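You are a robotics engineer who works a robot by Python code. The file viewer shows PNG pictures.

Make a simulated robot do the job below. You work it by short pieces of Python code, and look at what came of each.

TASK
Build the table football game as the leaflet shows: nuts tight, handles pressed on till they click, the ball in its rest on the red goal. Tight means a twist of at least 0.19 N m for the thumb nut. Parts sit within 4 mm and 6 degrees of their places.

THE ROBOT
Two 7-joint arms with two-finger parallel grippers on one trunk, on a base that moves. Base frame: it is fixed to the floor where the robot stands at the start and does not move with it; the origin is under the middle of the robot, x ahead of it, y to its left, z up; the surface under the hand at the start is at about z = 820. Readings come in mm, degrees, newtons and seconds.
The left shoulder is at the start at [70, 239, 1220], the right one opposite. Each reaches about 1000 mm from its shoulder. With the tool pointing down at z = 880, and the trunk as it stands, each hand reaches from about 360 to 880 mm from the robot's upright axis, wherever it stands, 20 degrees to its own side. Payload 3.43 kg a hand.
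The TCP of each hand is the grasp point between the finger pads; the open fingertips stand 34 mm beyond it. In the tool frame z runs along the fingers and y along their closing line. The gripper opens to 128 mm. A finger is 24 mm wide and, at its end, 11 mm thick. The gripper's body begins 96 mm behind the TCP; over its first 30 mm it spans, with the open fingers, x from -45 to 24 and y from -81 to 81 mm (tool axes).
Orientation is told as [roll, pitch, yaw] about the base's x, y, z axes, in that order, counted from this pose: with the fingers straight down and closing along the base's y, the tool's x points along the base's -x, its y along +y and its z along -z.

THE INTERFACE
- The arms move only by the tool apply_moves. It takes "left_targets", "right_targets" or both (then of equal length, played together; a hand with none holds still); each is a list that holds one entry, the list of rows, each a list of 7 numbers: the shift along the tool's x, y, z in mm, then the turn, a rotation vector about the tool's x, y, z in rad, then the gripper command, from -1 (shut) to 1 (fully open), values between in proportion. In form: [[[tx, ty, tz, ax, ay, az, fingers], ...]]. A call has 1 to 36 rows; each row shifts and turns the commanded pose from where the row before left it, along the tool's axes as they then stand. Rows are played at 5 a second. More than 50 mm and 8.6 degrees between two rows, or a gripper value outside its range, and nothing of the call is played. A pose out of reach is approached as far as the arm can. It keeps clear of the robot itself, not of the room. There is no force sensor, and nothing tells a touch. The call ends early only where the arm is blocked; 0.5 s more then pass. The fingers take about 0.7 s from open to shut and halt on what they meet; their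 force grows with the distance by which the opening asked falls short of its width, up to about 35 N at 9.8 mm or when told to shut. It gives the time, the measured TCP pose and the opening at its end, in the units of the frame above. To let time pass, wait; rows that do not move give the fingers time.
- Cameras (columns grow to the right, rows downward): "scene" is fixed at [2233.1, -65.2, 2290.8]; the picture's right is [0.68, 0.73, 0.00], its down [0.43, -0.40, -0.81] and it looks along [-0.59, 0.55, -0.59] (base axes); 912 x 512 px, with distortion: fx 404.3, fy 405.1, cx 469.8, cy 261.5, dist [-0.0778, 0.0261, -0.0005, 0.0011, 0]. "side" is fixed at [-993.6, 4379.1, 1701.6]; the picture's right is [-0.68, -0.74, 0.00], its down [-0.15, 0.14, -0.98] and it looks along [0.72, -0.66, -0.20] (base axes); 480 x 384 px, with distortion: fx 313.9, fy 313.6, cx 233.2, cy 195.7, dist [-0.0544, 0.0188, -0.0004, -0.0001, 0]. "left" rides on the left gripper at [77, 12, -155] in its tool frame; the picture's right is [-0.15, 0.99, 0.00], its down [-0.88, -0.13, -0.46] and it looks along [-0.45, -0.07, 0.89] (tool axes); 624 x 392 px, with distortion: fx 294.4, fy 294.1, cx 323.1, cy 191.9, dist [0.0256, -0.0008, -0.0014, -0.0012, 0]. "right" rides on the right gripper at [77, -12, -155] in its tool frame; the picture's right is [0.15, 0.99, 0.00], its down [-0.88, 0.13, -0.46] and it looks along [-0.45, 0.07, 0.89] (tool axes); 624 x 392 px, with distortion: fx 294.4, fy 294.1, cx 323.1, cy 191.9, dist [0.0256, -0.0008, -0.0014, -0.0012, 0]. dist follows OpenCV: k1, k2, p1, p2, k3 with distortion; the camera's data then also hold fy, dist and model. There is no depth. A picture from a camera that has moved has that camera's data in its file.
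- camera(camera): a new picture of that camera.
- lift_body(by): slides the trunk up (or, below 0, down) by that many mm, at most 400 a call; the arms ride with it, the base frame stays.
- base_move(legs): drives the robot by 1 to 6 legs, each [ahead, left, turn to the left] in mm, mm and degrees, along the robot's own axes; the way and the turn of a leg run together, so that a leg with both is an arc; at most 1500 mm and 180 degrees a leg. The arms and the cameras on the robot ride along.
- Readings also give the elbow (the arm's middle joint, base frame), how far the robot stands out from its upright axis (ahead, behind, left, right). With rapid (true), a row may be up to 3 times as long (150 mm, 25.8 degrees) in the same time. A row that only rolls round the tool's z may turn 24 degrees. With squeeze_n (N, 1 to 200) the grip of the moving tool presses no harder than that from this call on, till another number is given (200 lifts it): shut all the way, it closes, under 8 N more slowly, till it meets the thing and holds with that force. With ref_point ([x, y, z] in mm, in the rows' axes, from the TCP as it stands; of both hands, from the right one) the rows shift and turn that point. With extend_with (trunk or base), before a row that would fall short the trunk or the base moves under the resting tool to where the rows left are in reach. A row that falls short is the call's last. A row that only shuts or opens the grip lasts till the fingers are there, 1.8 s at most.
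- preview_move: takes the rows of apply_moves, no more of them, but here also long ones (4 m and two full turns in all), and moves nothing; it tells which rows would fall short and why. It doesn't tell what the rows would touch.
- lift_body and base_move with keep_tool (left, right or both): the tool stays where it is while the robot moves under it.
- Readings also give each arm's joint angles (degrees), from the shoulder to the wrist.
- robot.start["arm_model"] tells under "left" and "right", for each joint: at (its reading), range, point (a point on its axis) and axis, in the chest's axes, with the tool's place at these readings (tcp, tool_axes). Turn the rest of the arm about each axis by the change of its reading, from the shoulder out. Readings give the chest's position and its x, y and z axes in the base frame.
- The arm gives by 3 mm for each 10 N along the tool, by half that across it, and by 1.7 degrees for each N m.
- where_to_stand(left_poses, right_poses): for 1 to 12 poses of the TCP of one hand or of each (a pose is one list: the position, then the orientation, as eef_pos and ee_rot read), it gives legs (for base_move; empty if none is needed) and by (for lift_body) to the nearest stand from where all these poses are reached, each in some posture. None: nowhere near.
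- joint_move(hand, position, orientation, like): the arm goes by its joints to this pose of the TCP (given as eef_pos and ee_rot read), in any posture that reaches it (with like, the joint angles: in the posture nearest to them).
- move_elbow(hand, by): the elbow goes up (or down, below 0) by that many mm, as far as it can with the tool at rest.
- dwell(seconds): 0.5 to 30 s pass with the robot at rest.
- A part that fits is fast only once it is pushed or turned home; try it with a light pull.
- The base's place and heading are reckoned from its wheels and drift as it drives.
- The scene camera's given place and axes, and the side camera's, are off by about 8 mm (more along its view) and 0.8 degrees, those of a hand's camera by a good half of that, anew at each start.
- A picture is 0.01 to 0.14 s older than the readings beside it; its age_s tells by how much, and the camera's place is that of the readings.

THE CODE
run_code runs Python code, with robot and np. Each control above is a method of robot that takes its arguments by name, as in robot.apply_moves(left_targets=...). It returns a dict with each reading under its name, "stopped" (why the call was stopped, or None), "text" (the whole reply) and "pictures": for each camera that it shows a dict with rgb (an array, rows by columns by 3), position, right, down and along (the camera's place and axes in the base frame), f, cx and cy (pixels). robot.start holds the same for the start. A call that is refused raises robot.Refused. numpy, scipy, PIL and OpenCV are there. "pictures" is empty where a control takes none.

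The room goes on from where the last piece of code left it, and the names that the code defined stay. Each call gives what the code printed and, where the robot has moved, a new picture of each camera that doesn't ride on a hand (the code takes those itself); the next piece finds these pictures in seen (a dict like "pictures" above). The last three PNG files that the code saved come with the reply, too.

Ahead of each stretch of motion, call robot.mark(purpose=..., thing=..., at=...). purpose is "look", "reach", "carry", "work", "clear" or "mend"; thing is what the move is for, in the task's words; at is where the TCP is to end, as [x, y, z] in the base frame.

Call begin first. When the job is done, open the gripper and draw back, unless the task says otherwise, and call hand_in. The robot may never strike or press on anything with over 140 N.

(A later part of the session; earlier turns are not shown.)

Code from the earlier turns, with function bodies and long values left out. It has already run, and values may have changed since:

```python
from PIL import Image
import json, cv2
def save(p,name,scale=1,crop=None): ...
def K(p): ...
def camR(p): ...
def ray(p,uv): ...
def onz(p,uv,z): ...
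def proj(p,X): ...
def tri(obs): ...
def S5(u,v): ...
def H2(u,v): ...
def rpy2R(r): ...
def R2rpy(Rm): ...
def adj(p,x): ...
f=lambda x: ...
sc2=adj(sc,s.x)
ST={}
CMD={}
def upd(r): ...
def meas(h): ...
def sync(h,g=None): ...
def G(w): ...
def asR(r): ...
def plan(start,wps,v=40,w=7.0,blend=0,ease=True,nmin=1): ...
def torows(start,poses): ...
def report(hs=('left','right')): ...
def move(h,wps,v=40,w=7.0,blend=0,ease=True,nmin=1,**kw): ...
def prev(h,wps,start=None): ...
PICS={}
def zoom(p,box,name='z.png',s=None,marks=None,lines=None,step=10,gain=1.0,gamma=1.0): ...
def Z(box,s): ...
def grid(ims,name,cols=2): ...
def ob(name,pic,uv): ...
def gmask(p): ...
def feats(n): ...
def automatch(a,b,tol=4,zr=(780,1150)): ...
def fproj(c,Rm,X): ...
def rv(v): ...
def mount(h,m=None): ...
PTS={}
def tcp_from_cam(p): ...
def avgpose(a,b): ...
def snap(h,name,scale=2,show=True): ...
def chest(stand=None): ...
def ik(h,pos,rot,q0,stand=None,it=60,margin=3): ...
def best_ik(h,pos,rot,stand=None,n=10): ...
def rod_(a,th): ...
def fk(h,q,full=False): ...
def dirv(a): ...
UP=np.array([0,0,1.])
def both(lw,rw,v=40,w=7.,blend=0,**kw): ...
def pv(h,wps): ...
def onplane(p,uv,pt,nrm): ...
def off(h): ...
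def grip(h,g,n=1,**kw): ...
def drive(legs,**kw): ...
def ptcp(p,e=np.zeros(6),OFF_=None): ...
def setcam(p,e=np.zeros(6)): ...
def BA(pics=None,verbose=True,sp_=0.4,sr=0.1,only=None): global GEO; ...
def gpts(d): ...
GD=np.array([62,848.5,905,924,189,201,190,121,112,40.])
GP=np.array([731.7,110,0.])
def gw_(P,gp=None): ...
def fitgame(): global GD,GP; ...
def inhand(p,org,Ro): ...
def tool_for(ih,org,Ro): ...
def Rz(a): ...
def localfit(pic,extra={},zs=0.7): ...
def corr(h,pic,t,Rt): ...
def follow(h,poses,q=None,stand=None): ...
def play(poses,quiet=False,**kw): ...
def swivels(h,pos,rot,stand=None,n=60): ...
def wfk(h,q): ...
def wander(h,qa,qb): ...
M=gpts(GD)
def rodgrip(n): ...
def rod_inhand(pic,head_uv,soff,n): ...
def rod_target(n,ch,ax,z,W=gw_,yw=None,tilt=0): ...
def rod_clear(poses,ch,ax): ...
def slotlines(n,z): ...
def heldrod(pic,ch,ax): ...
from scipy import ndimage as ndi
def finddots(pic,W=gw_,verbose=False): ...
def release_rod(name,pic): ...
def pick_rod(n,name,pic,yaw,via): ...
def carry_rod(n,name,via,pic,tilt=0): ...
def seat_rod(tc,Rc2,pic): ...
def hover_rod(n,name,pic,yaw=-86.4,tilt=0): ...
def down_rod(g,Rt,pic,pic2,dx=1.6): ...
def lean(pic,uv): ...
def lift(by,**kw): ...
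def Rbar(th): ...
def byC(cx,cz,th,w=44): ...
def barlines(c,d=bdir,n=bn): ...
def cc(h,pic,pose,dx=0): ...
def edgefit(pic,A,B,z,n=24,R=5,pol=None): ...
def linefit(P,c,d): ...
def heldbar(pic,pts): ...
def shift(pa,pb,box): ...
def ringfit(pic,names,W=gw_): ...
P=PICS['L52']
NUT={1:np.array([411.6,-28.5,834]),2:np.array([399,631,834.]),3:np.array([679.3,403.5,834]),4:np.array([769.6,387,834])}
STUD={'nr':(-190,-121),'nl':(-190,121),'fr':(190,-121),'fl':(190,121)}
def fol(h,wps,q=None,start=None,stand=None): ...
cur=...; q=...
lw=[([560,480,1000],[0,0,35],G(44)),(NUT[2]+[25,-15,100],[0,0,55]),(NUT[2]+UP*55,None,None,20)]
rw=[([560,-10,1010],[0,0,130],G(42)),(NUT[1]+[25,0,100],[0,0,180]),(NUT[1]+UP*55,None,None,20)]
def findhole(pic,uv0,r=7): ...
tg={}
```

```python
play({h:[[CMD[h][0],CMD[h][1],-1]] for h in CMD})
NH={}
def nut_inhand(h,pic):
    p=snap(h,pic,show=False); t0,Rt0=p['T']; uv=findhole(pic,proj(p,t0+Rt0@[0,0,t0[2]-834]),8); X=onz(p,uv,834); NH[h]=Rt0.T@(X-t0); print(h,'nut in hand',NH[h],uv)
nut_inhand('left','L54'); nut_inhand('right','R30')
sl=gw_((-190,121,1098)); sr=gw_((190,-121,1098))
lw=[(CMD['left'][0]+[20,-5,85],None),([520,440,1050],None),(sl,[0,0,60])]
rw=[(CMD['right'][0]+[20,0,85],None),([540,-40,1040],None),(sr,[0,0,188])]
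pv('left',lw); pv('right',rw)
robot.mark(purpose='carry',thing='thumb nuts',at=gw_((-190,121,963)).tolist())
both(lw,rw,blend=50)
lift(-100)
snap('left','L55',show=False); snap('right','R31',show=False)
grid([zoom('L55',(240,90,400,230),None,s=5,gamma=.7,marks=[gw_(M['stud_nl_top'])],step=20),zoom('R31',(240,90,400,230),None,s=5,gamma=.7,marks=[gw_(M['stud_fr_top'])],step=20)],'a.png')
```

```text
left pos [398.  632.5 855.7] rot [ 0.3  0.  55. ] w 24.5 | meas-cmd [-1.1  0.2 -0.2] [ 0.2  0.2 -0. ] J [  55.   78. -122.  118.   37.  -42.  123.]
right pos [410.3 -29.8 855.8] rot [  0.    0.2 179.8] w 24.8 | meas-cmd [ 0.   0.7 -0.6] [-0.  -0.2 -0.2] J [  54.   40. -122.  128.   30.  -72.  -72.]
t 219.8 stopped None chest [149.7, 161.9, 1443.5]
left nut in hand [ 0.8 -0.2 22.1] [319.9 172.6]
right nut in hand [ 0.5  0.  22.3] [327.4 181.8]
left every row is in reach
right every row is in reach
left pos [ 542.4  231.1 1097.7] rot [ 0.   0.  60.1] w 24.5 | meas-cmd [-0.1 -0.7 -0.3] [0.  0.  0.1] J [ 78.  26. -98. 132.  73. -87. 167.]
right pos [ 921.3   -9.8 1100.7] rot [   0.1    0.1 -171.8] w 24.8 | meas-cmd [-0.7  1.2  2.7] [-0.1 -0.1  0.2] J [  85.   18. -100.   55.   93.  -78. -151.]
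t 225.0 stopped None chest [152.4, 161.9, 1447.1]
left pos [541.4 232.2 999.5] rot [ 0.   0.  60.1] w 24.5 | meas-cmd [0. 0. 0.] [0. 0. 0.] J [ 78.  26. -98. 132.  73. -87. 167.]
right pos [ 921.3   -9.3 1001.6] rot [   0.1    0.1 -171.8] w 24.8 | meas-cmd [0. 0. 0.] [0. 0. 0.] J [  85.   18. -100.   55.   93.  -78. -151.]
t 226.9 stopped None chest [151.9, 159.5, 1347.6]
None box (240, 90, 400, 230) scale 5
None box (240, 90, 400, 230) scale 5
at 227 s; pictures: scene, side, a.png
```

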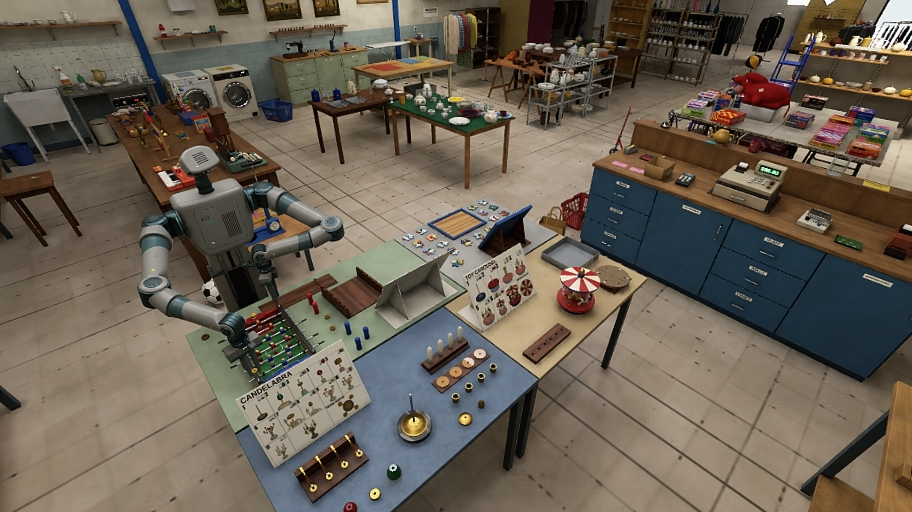

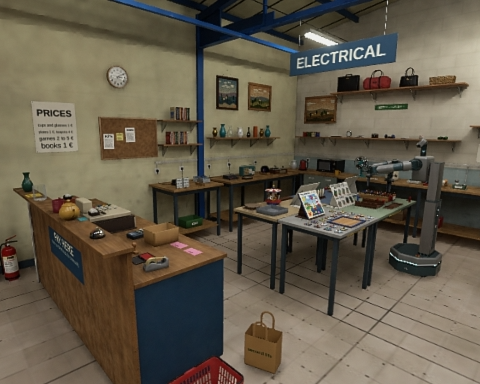

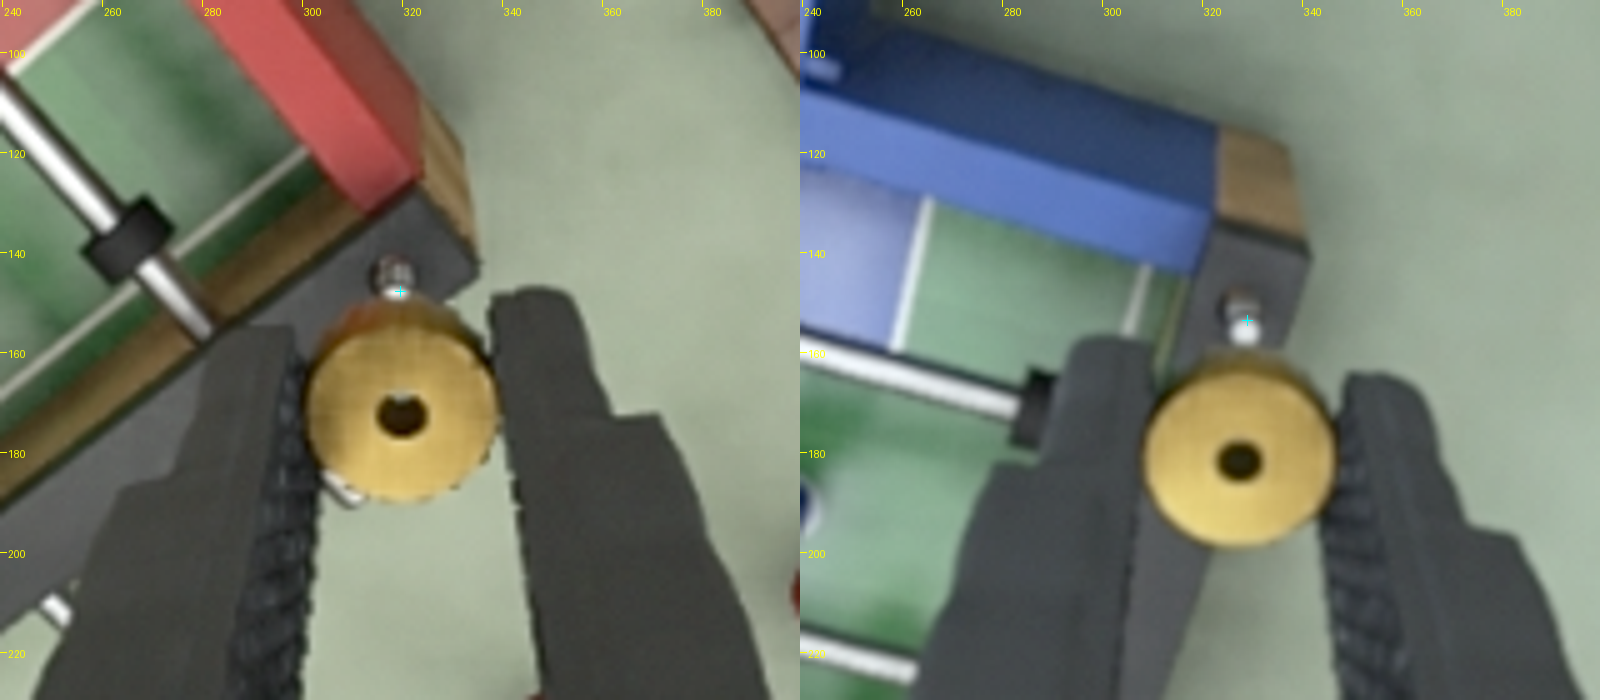

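```python
A_=Z((240,90),5)
SX={'left':onz(PICS['L55'],A_(397,295),925),'right':onz(PICS['R31'],A_(445,331),925)}
print(SX,onz(PICS['L55'],A_(392,275),915.3),onz(PICS['R31'],A_(441,308),915.3))
for h,pic in(('left','L55'),('right','R31')):
    p=PICS[pic]; t0,Rt0=p['T']; print(h,findhole(pic,proj(p,t0+Rt0@NH[h]),8),proj(p,t0+Rt0@NH[h]),t0-meas(h)[0])
NHT=14.0
def nutbottom(h,pic=None):
    t0,Rt0=meas(h) if pic is None else PICS[pic]['T']; return t0+Rt0@(NH[h]+[0,0,NHT])
def yawof(h): return R2rpy(CMD[h][1])[2]
def nut_goal(h,dz,dyaw=0,pic=None):
    """command that puts the nut's underside dz above the stud tip"""
    Rt=Rz(dyaw)@CMD[h][1]; t=CMD[h][0]+(SX[h]+UP*dz-nutbottom(h,pic)); v=NH[h]+[0,0,NHT]
    return t+CMD[h][1]@v-Rt@v,Rt
a=nut_goal('left',2.5,-8,'L55'); b=nut_goal('right',2.5,0,'R31')
both([a],[b],v=12)
snap('left','L56',show=False); snap('right','R32',show=False)
for h,pic in(('left','L56'),('right','R32')): print(h,'nut-stud',nutbottom(h,pic)-SX[h])
```

```text
{'left': array([543.3, 231.9, 925. ]), 'right': array([920.2, -11.2, 925. ])} [543.9 231.3 915.3] [920.7 -10.5 915.3]
left [319.3 172.3] [319.9 172.6] [ 0.3 -0.6  0.1]
right [327.5 181.8] [327.4 181.8] [-1.   0.1 -0.2]
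left pos [543.5 233.7 961.9] rot [ 0.   0.  51.9] w 24.5 | meas-cmd [ 0.1  0.4 -1.6] [ 0.   0.  -0.2] J [  76.   27. -102.  130.   68.  -85.  158.]
right pos [920.8 -10.9 962.7] rot [   0.1    0.1 -171.8] w 24.8 | meas-cmd [ 0.1  0.3 -1.3] [-0. -0.  0.] J [  82.   17. -100.   52.   91.  -76. -152.]
t 228.4 stopped None chest [152.1, 159.7, 1347.6]
left nut-stud [-0.4 -0.   1.8]
right nut-stud [0.5 0.9 1.4]
at 228 s; pictures: scene, side
```

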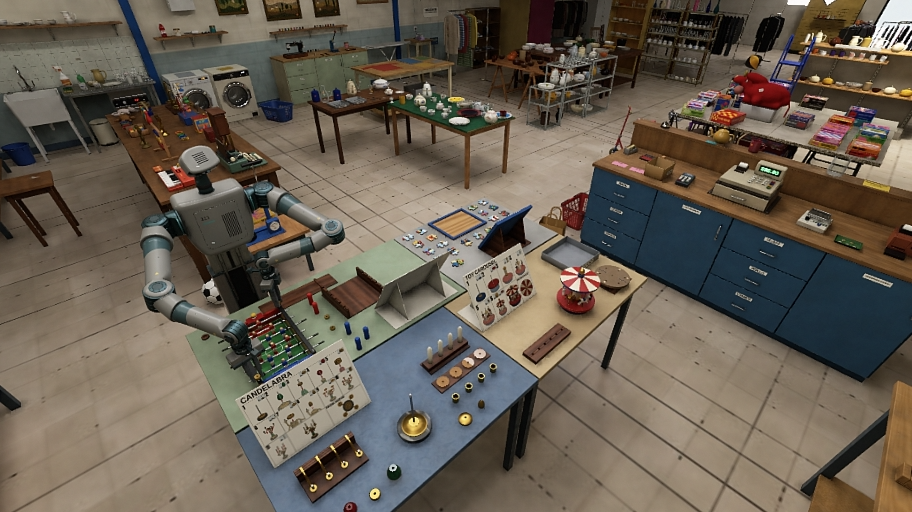

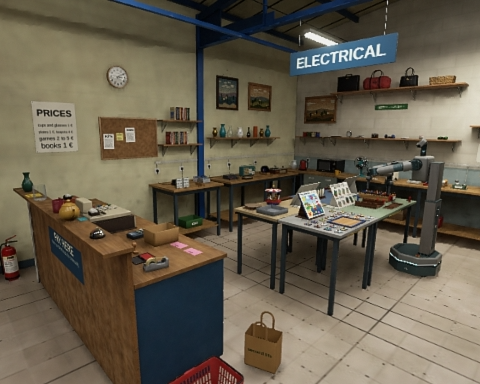

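```python
def edges_at(pic,key,show=None):
    sx,sy=np.sign(STUD[key]); out={}; Ls=[]
    for nm,A,B,z,ax_ in(('strip_out',(sx*165,sy*129.8),(sx*95,sy*129.8),915.3,1),('strip_in',(sx*165,sy*112.2),(sx*95,sy*112.2),915.3,1),('wall_out',(sx*202,sy*100),(sx*202,sy*50),904.6,0),('wall_in',(sx*190.2,sy*100),(sx*190.2,sy*50),904.6,0)):
        a=gw_((*A,z)); b=gw_((*B,z)); Ls.append([a,b]); E=edgefit(pic,a,b,z,n=30,R=3.5)
        if len(E)==0: continue
        t0,Rt0=PICS[pic]['T']; cam=Rt0.T@(PICS[pic]['position']-t0); keep=[]
        for X in E:
            q=Rt0.T@(X-t0); ok=True
            for s in np.linspace(0,1,40):
                w=q+(cam-q)*s
                if (abs(w[0])<15 and abs(w[1])<(27 if w[2]>5 else 36) and -100<w[2]<38) or (w[2]<-94 and w[0]<27): ok=False;break
            keep.append(ok)
        E=E[np.array(keep)]
        if len(E)>3:
            v=((E-gw_((0,0,0)))@Rz(GP[2]))[:,ax_]-A[ax_]; out[nm]=(round(float(np.median(v)),2),round(float(np.median(abs(v-np.median(v)))),2),len(v))
    print(pic,out); return out,Ls
ims=[]
for pic,key in(('L55','nl'),('L56','nl'),('R31','fr'),('R32','fr')):
    o,Ls=edges_at(pic,key); ims.append(zoom(pic,(170,50,420,260),None,s=3,gamma=.7,lines=Ls,step=20))
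grid(ims,'a.png')
```

```text
L55 {'strip_in': (-0.18, 0.09, 11), 'wall_out': (1.55, 0.04, 30), 'wall_in': (1.22, 0.14, 30)}
None box (170, 50, 420, 260) scale 3
L56 {'wall_out': (1.13, 0.05, 30), 'wall_in': (0.72, 0.07, 30)}
None box (170, 50, 420, 260) scale 3
R31 {'wall_out': (-2.02, 0.04, 30), 'wall_in': (-1.78, 0.13, 30)}
None box (170, 50, 420, 260) scale 3
R32 {'wall_out': (-0.74, 0.02, 30), 'wall_in': (-0.78, 0.16, 24)}
None box (170, 50, 420, 260) scale 3
at 228 s; pictures: a.png
```

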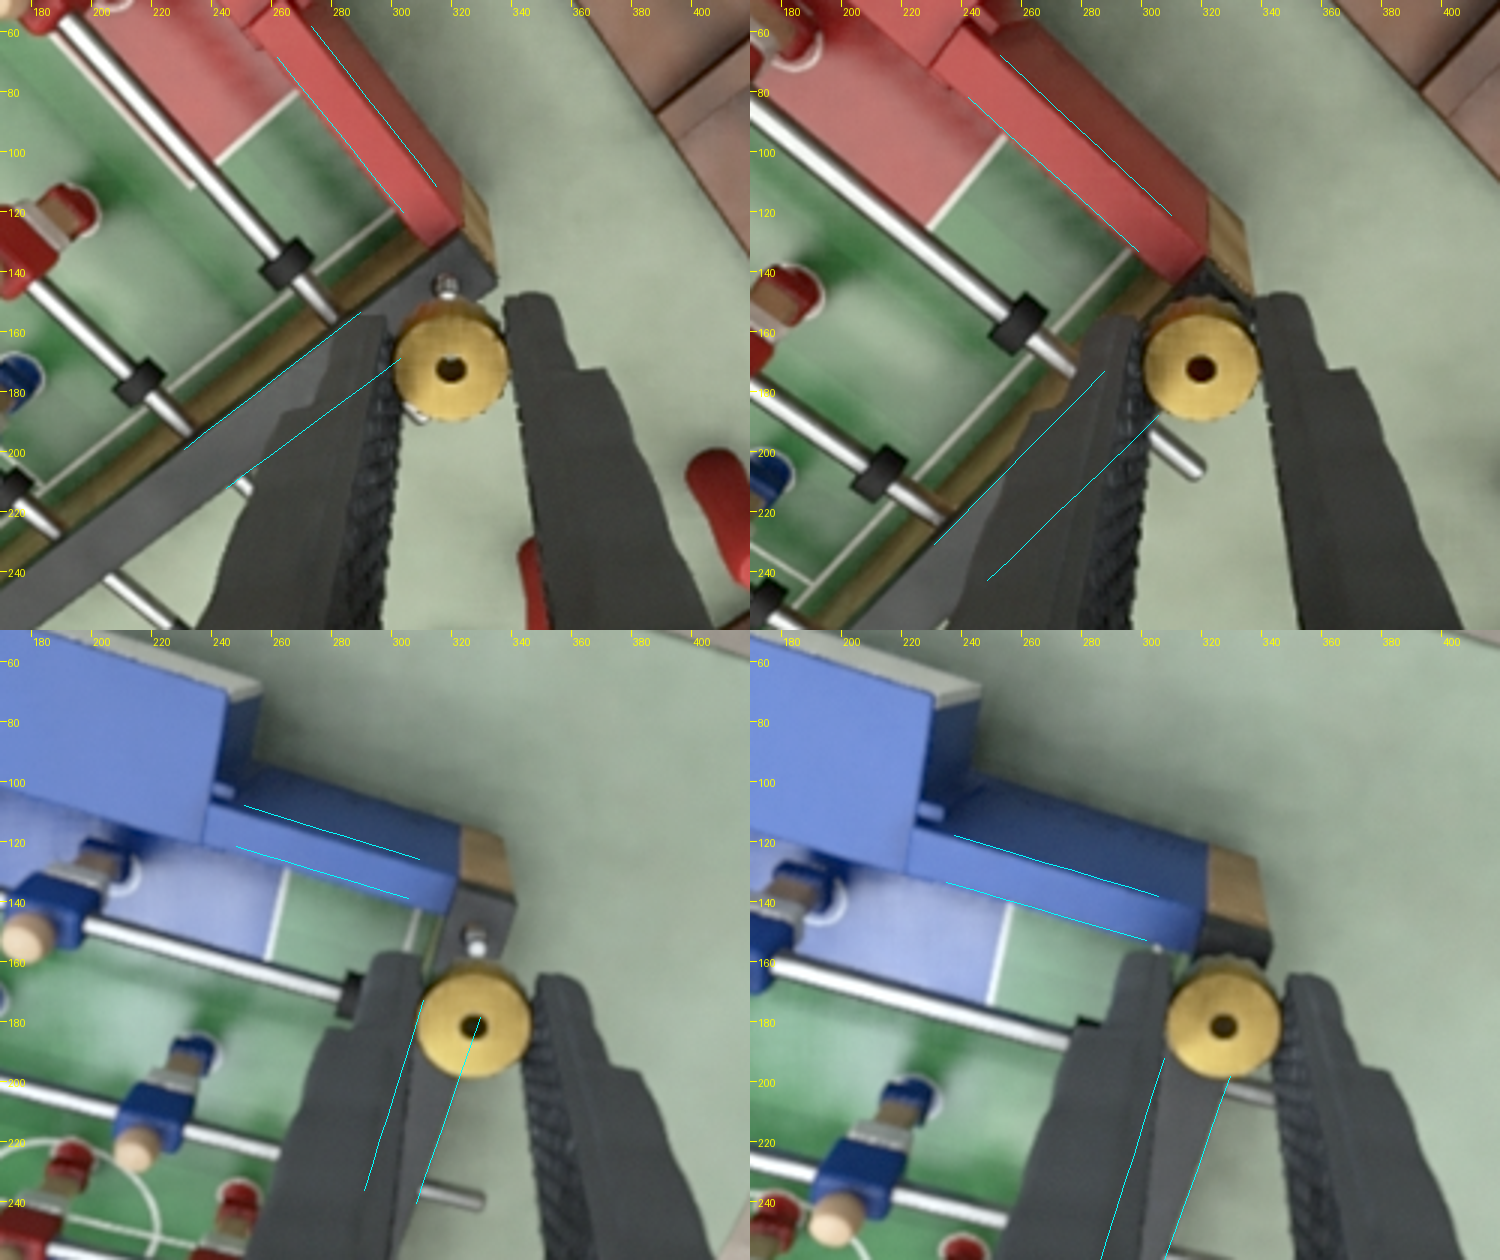

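```python
both([(CMD['left'][0]+[0,0,-6],None)],[(CMD['right'][0]+[0.6,-0.7,-0.5],None,None,1),(CMD['right'][0]+[0.6,-0.7,-5.6],None)],v=2)
snap('left','L57',show=False); snap('right','R33',show=False)
for h,pic in(('left','L57'),('right','R33')): print(h,'nut-stud',nutbottom(h,pic)-SX[h])
grid([zoom(n,(280,130,360,210),None,s=9,gamma=.6,step=20) for n in('L57','R33')],'a.png')
```

```text
left pos [543.5 232.3 957.8] rot [ 0.   0.  51.9] w 24.5 | meas-cmd [ 0.1 -1.   0.3] [ 0.   0.  -0.2] J [  75.   26. -102.  129.   68.  -85.  157.]
right pos [920.4 -11.7 958.8] rot [   0.     0.1 -171.8] w 24.8 | meas-cmd [-0.9  0.2  0.4] [0.1 0.  0. ] J [  81.   17. -100.   51.   91.  -75. -153.]
t 229.9 stopped None chest [151.3, 161.5, 1347.1]
left nut-stud [-0.5 -0.4 -3.7]
right nut-stud [ 1.2 -0.6 -2.9]
None box (280, 130, 360, 210) scale 9
None box (280, 130, 360, 210) scale 9
at 230 s; pictures: scene, side, a.png
```

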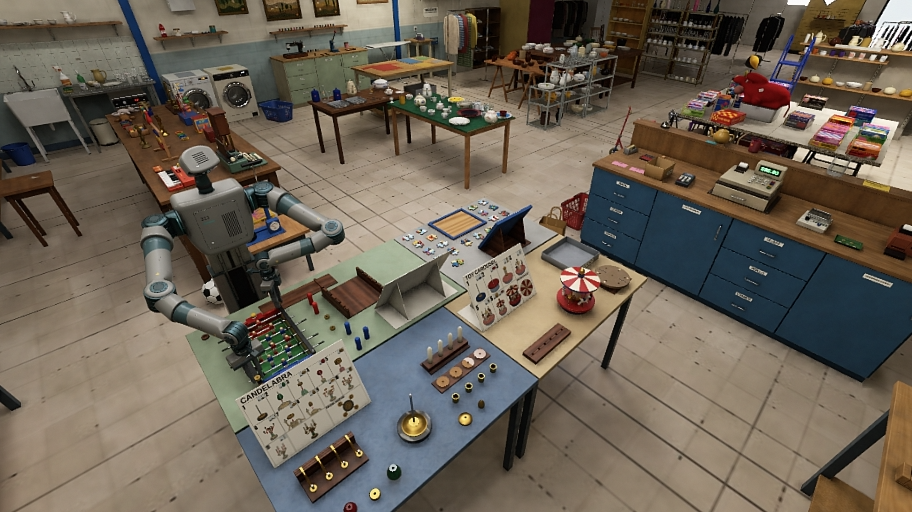

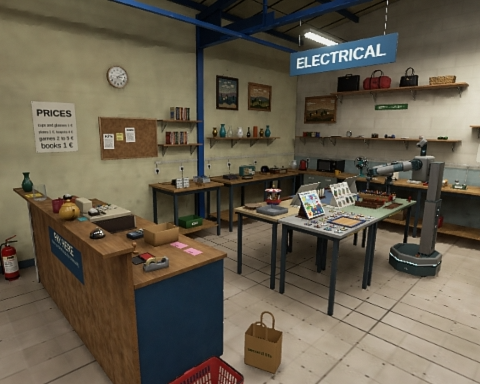

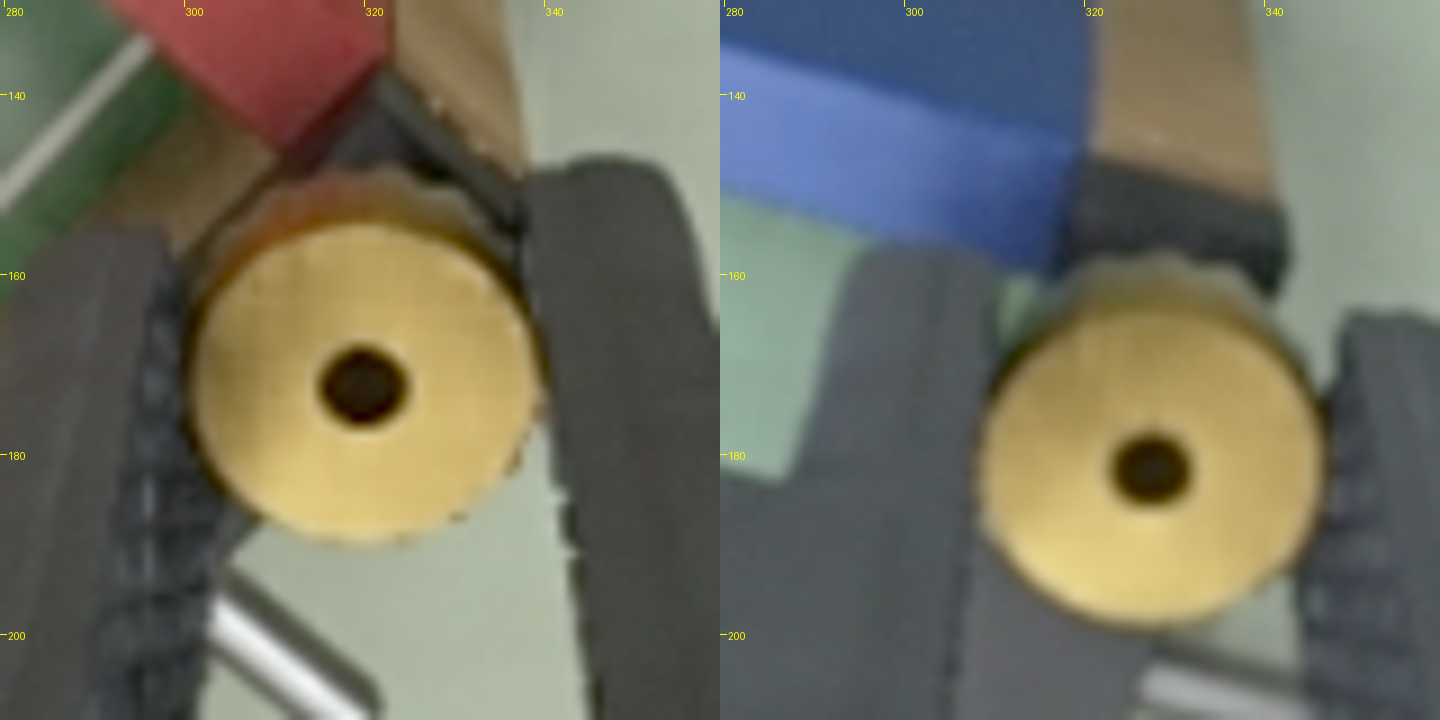

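```python
report()
pl=snap('left','L58',True); pr=snap('right','R34',True)
print(CMD)
```

```text
left pos [543.5 232.3 957.8] rot [ 0.   0.  51.9] w 24.5 | meas-cmd [ 0.1 -1.   0.3] [ 0.   0.  -0.2] J [  75.   26. -102.  129.   68.  -85.  157.]
right pos [920.4 -11.7 958.8] rot [   0.     0.1 -171.8] w 24.8 | meas-cmd [-0.9  0.2  0.4] [0.1 0.  0. ] J [  81.   17. -100.   51.   91.  -75. -153.]
t 229.9 stopped None chest [151.3, 161.5, 1347.1]
{'left': [array([543.4, 233.3, 957.5]), array([[-0.6, -0.8,  0. ],
       [-0.8,  0.6,  0. ],
       [-0. ,  0. , -1. ]]), -1.0], 'right': [array([921.3, -11.9, 958.4]), array([[ 1. ,  0.1,  0. ],
       [ 0.1, -1. , -0. ],
       [ 0. ,  0. , -1. ]]), -1.0]}
at 230 s; pictures: L58.png, R34.png
```

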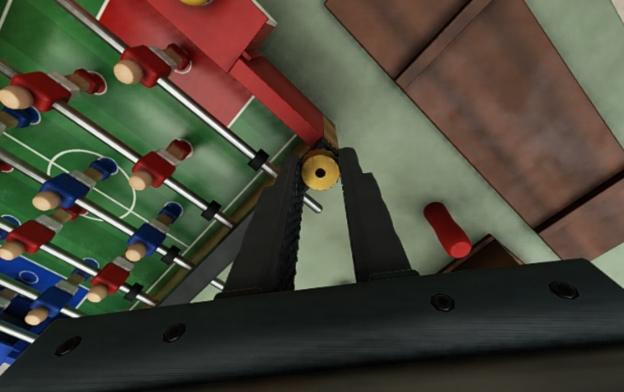

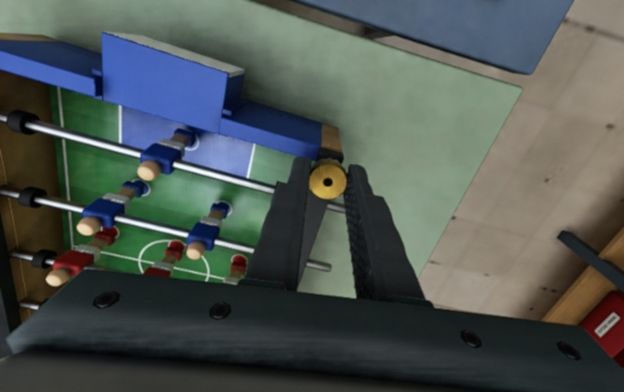

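```python
def spinposes(h,ang,dz,step=20,g=None,dxy=(0,0)):
    """turn clockwise (seen from above) by ang about the nut's axis, feeding dz down"""
    n=max(1,int(np.ceil(abs(ang)/step))); p0,R0,g0=CMD[h]; v=np.array([NH[h][0],NH[h][1],0.]); c=p0+R0@v; out=[]
    for k in range(1,n+1):
        Rk=Rz(-ang*k/n)@R0
        out.append([c+np.array([dxy[0],dxy[1],-dz])*k/n-Rk@v,Rk,g0 if g is None else g])
    return out
robot.mark(purpose='work',thing='thumb nuts',at=[543,232,952])
play({h:spinposes(h,100,1.2) for h in('left','right')},rapid=True)
pl=snap('left','L59',2,False); pr=snap('right','R35',2,False)
def nutzoom(names,out,r=45,s=6):
    ims=[]
    for nme in names:
        p=PICS[nme]; t0,Rt0=p['T']; u=proj(p,t0+Rt0@np.array([0,0,22.])); u=np.array(u).ravel()
        x0,y0=int(u[0]-r),int(u[1]-r); im=p['rgb'][y0:y0+2*r,x0:x0+2*r]
        im=(255*(im/255.)**0.75).astype(np.uint8)
        ims.append(cv2.resize(im,None,fx=s,fy=s,interpolation=cv2.INTER_CUBIC))
    cols=2 if len(ims)!=3 else 3
    while len(ims)%cols: ims.append(ims[0]*0)
    Image.fromarray(np.vstack([np.hstack(ims[i:i+cols]) for i in range(0,len(ims),cols)])).save(out)
nutzoom(['L58','R34','L59','R35'],'z.png')
```

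```text
left pos [544.4 230.2 957.4] rot [ -0.2   0.  -48.1] w 24.5 | meas-cmd [ 0.7 -1.9  1.1] [-0.1  0.1 -0.2] J [  86.   23. -114.  129.   70.  -72.   62.]
right pos [922.3 -10.8 956.5] rot [ 0.  -0.1 87.9] w 24.8 | meas-cmd [ 0.5  0.6 -0.7] [ 0.2 -0.1 -0.3] J [  82.   16. -101.   51.   92.  -75.  -53.]
t 231.5 stopped None chest [151.7, 161.0, 1346.7]
at 231 s; pictures: scene, side, z.png
```

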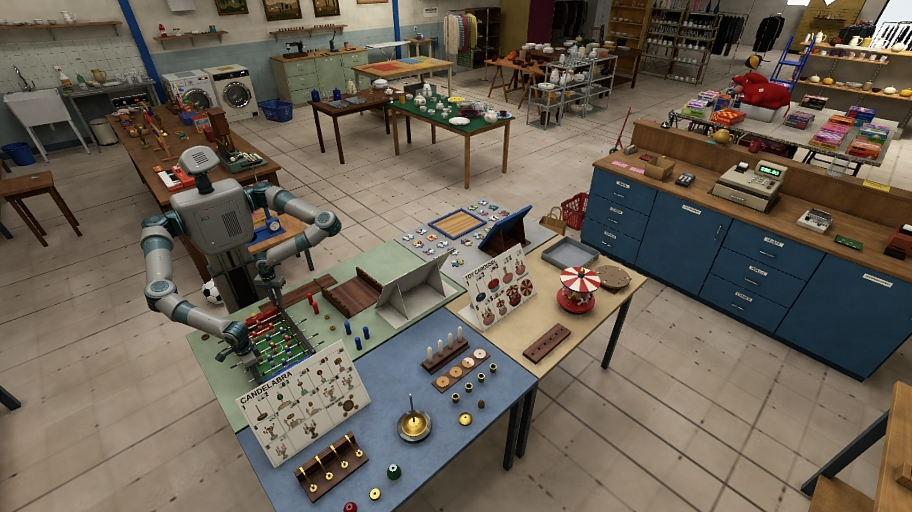

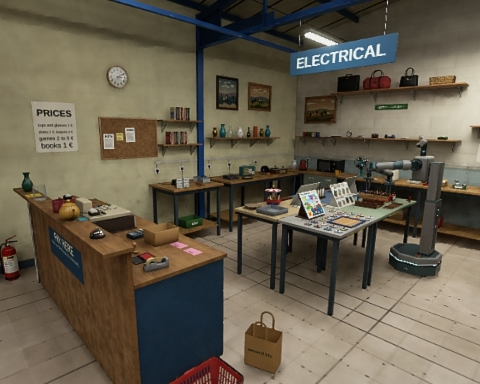

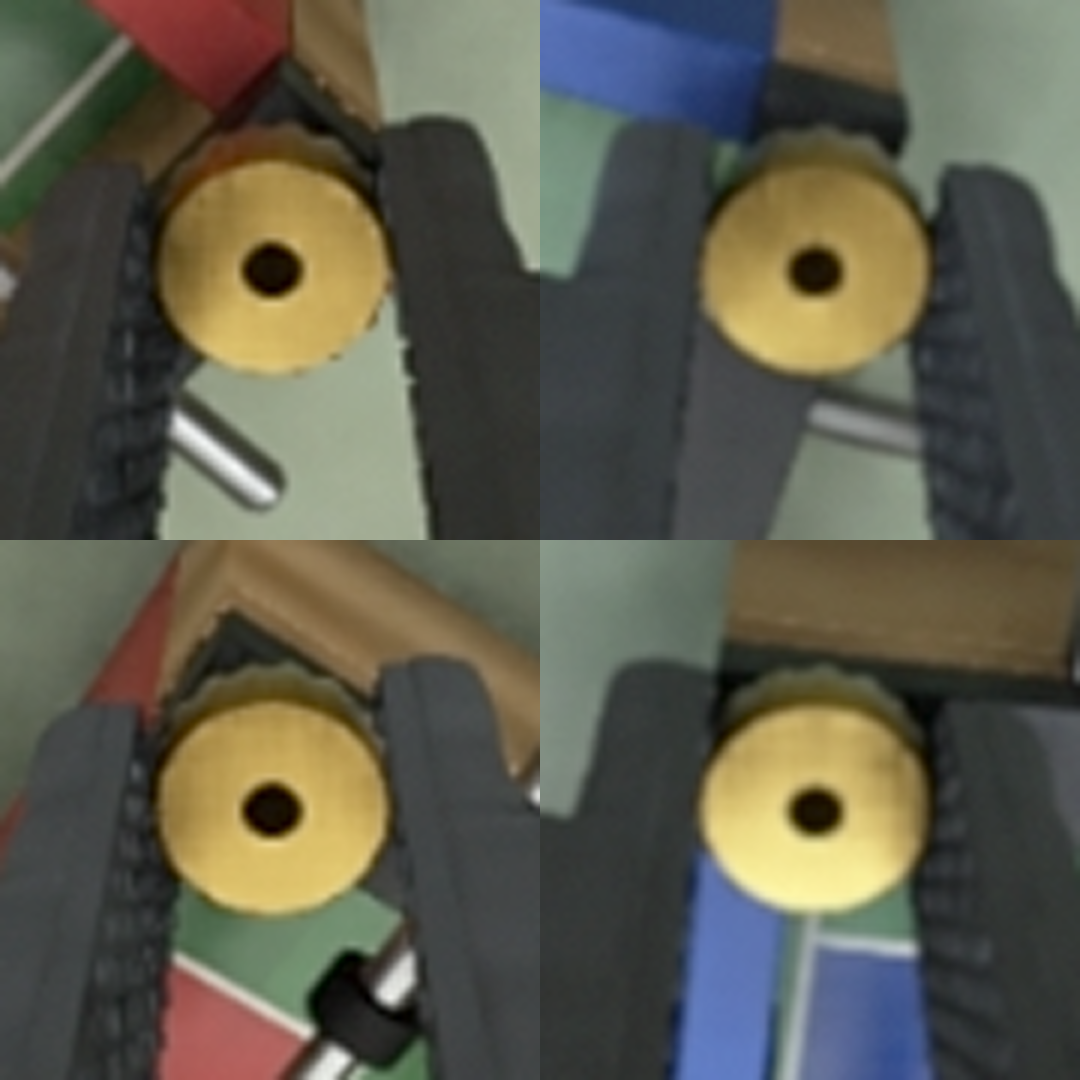

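```python
def nutstat(tag):
    for h,n in (('left','L'+tag[0]),('right','R'+tag[1])):
        if n not in PICS: continue
        p=PICS[n]; t0,Rt0=p['T']; print(h,n,'nut top',np.round(t0+Rt0@NH[h],2),'tcp z',round(t0[2],2))
nutstat(('58','34')); nutstat(('59','35'))
play({h:spinposes(h,200,1.6) for h in('left','right')},rapid=True)
pl=snap('left','L60',2,False); pr=snap('right','R36',2,False)
nutstat(('60','36'))
nutzoom(['L59','R35','L60','R36'],'z.png')
```

```text
left L58 nut top [542.8 231.5 935.3] tcp z 957.46
right R34 nut top [921.4 -11.8 936.1] tcp z 958.46
left L59 nut top [544.  230.8 935.1] tcp z 957.24
right R35 nut top [922.1 -10.9 934.8] tcp z 957.11
left pos [542.5 232.1 957.4] rot [  0.   0. 112.] w 24.5 | meas-cmd [-0.  -1.2  2.7] [ 0.   0.  -0.1] J [  98.   16. -129.  130.   71.  -58. -132.]
right pos [921.9 -12.1 955.6] rot [   0.    -0.1 -112.1] w 24.8 | meas-cmd [ 0.4  0.2 -0. ] [-0.1  0.2 -0.3] J [  83.   16. -104.   51.   95.  -74.  147.]
t 234.2 stopped None chest [149.1, 160.6, 1345.4]
left L60 nut top [542.6 231.2 935.2] tcp z 957.3
right R36 nut top [921.1 -11.6 934. ] tcp z 956.34
at 234 s; pictures: scene, side, z.png
```

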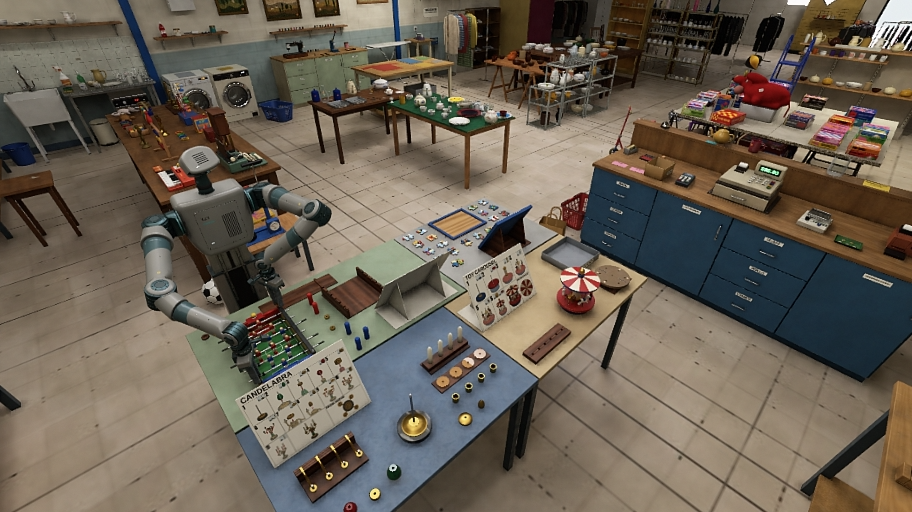

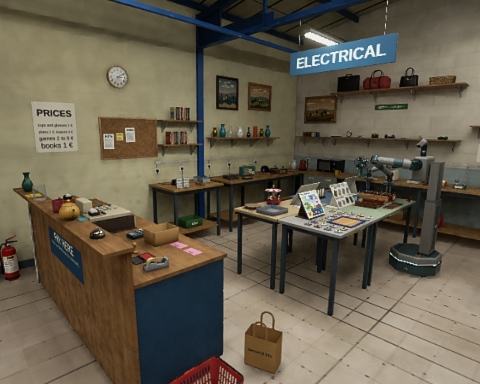

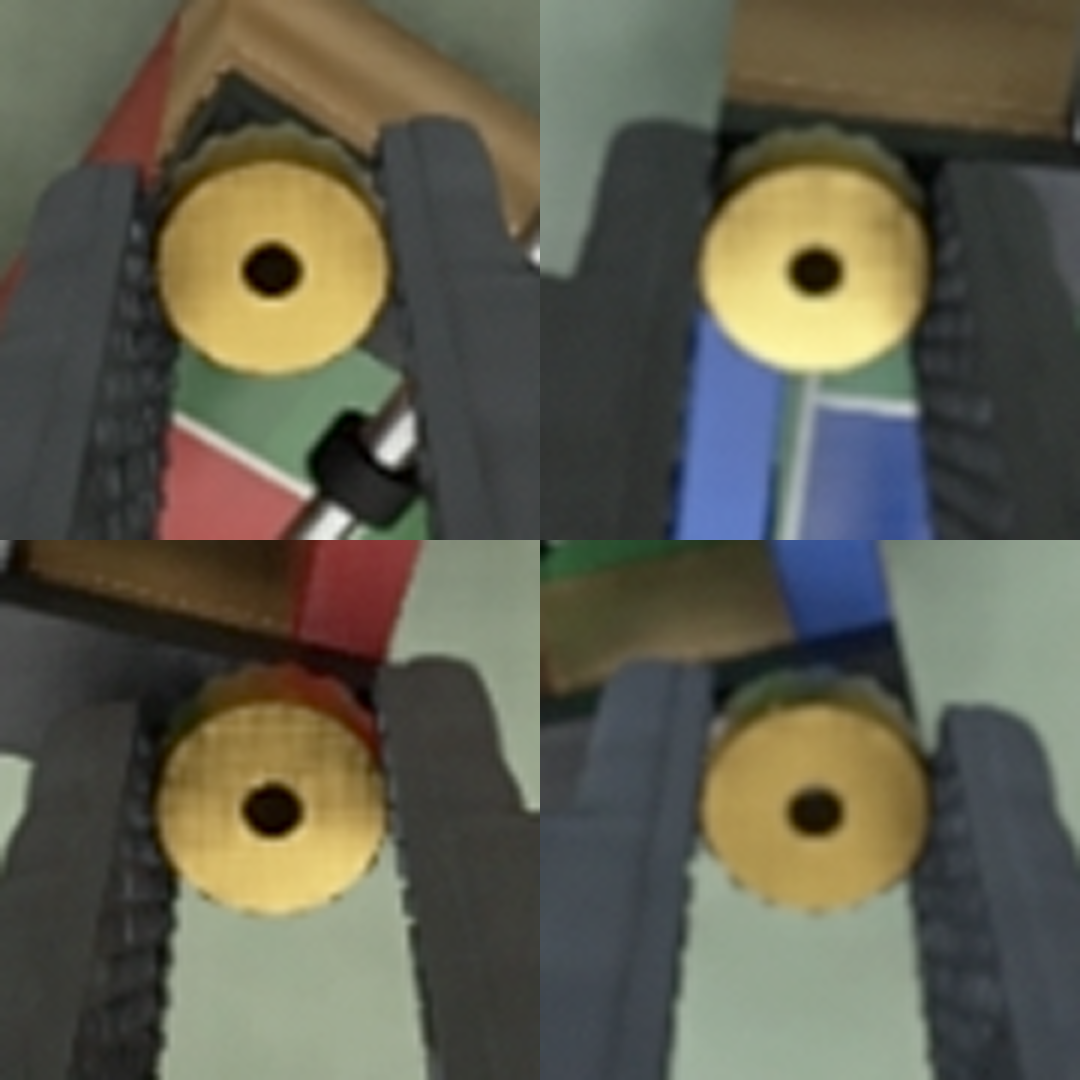

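```python
print(GP,GD)
save(PICS['L60'],'a.png',2); save(PICS['R36'],'b.png',2); save(PICS['L59'],'c.png',2)
```

```text
[732.2 110.4  -0.1] [ 62.  847.9 904.4 924.9 190.3 201.9 190.  121.  112.8  40.1]
at 234 s; pictures: a.png, b.png, c.png
```

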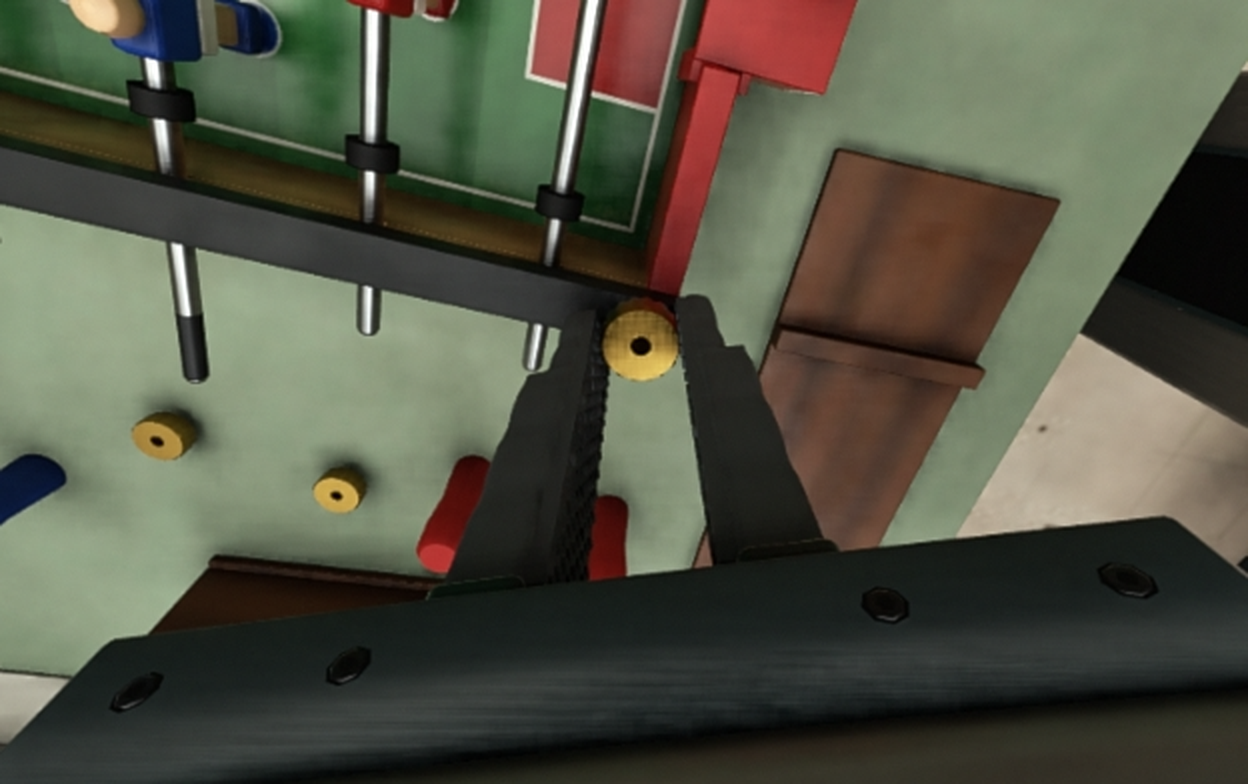

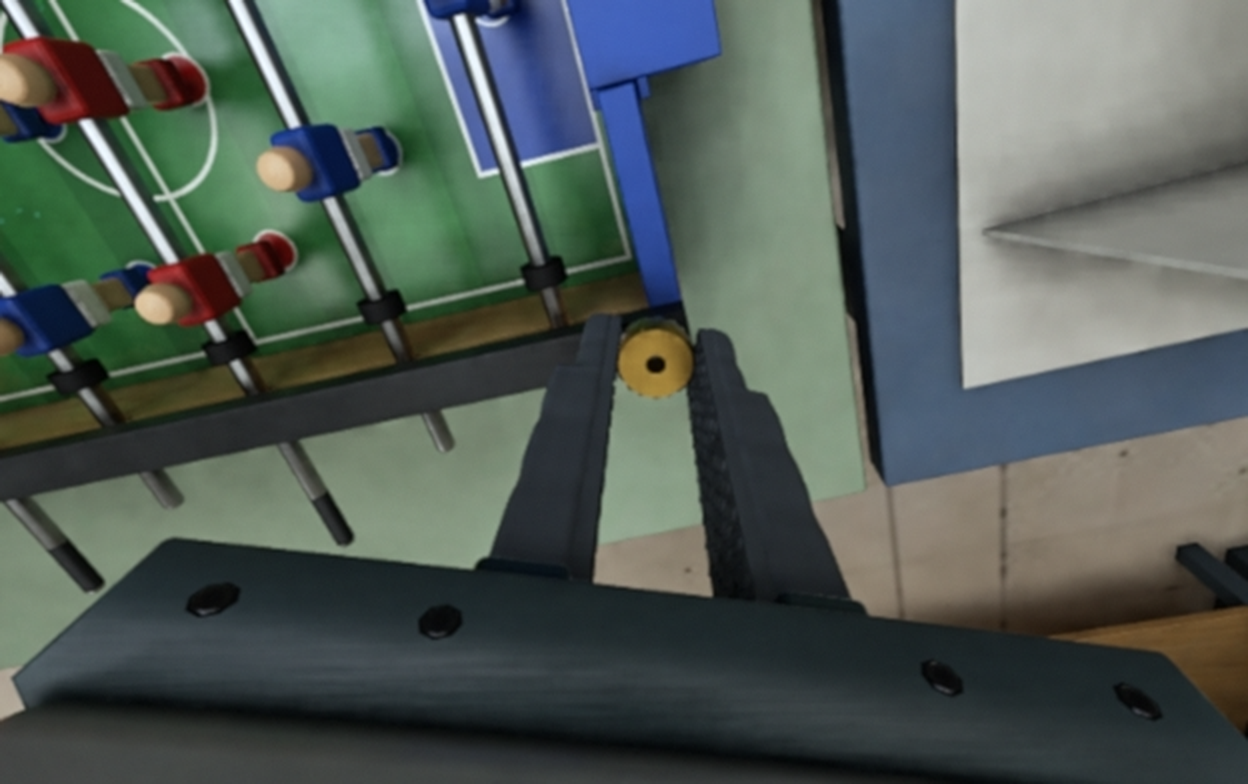

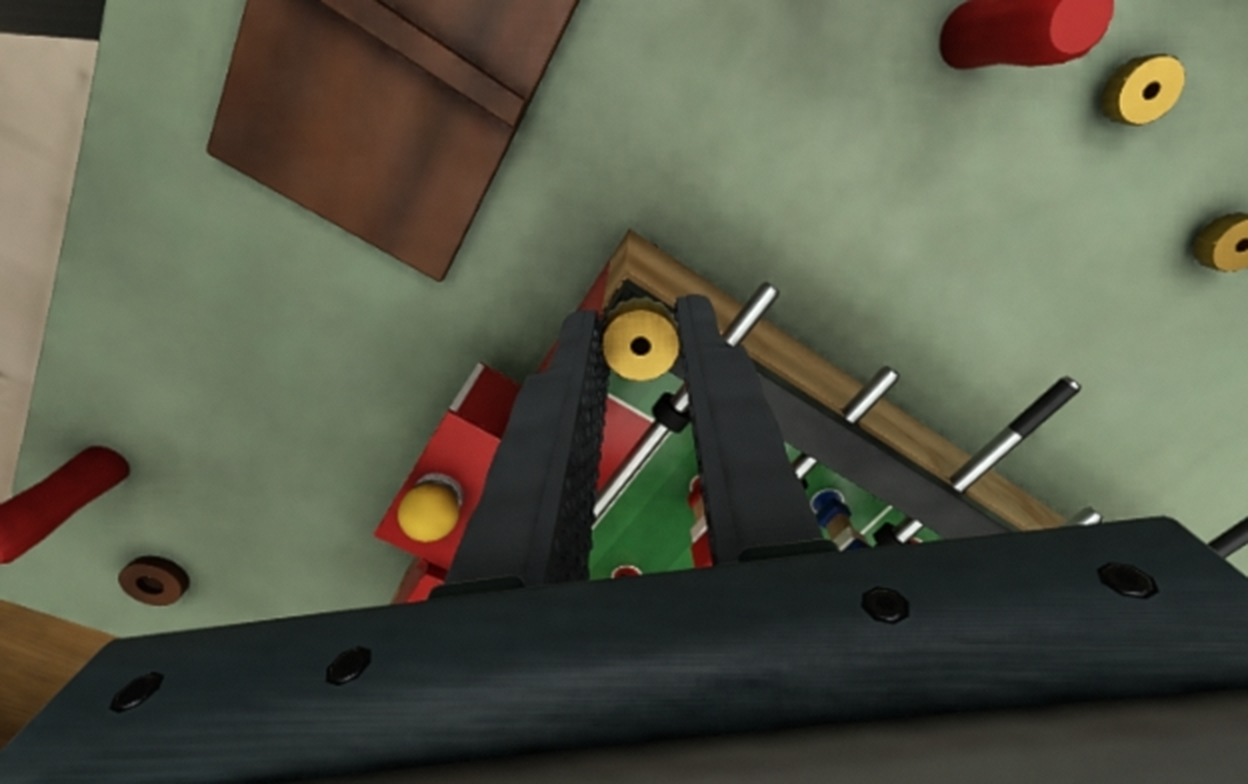

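```python
play({'left':spinposes('left',36,0.0,step=18),'right':spinposes('right',20,1.2,step=10)},rapid=True)
pl=snap('left','L61',2,False); pr=snap('right','R37',2,False)
nutstat(('61','37'))
nutzoom(['L60','R36','L61','R37'],'z.png')
```

```text
left pos [543.  231.5 955.4] rot [ 0.1 -0.1 76. ] w 24.5 | meas-cmd [-0.  -1.9  0.7] [ 0.1  0.1 -0.1] J [ 102.   13. -133.  129.   71.  -52. -166.]
right pos [921.4 -11.9 955.6] rot [   0.1    0.  -132.3] w 24.8 | meas-cmd [-0.   0.3  1.2] [-0.1  0.1 -0.5] J [  83.   16. -105.   51.   96.  -73.  167.]
t 235.2 stopped None chest [148.6, 160.8, 1345.0]
left L61 nut top [542.8 231.  934.1] tcp z 956.24
right R37 nut top [920.9 -11.6 933.7] tcp z 955.99
at 235 s; pictures: scene, side, z.png
```

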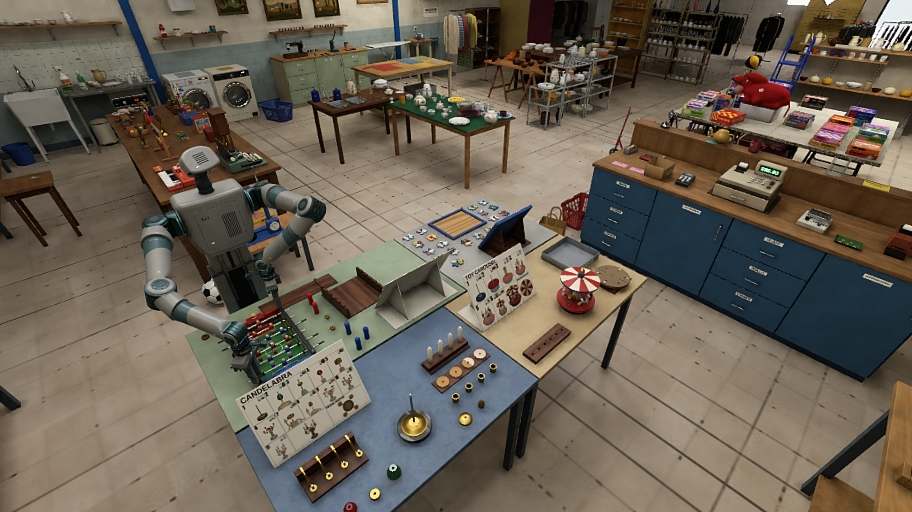

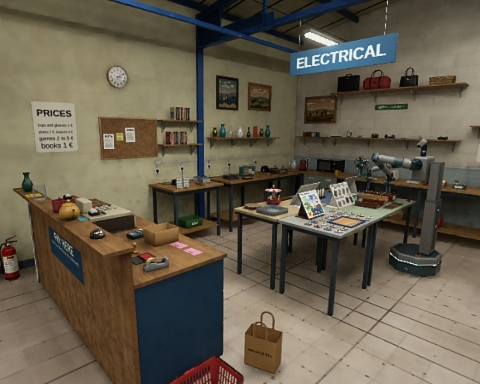

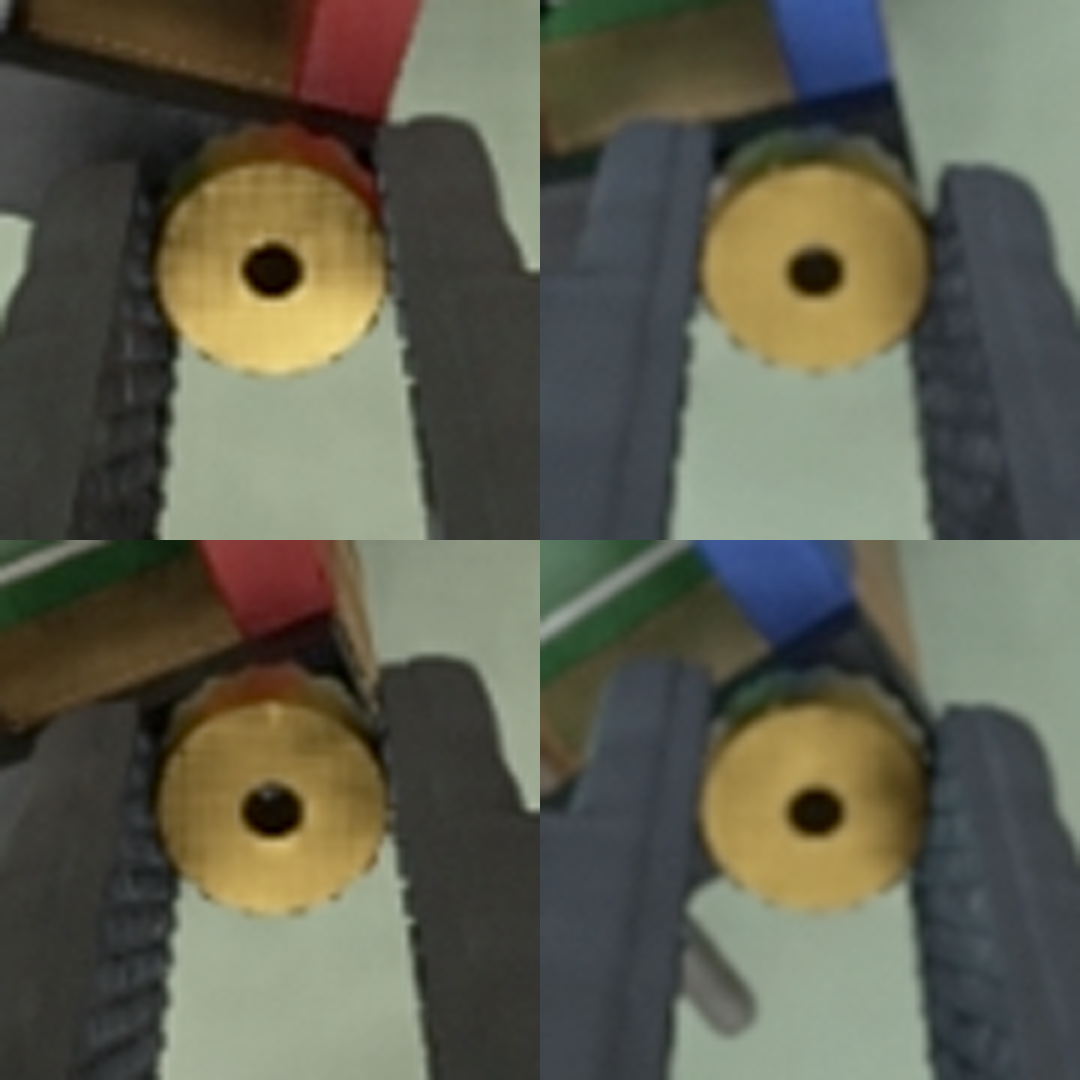

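```python
def rewind(h,ang,target,w=37,step=24):
    p0,R0,g0=CMD[h]; n=int(np.ceil(ang/step)); out=[[p0,R0,G(w)]]
    for k in range(1,n+1):
        s=min(1,k/4); out.append([p0+(np.array(target)-p0)*s,Rz(ang*k/n)@R0,G(w)])
    return out
play({'left':rewind('left',332,[543.2,232.2,957.0]),'right':rewind('right',332,[921.3,-11.7,956.8])},rapid=True)
pl=snap('left','L62',2,False); pr=snap('right','R38',2,False)
nutzoom(['L61','R37','L62','R38'],'z.png')
```

```text
left pos [543.4 231.8 954.7] rot [ 0.   0.  48.3] w 36.7 | meas-cmd [ 0.2 -0.4 -2.3] [0.  0.  0.2] J [ 64.  27. -90. 129.  65. -96. 149.]
right pos [922.1 -12.2 954.8] rot [  -0.1   -0.1 -159.9] w 36.8 | meas-cmd [ 0.8 -0.5 -2. ] [ 0.1  0.3 -0.1] J [  81.   17.  -99.   51.   90.  -76. -166.]
t 239.0 stopped None chest [150.4, 160.1, 1346.9]
at 239 s; pictures: scene, side, z.png
```

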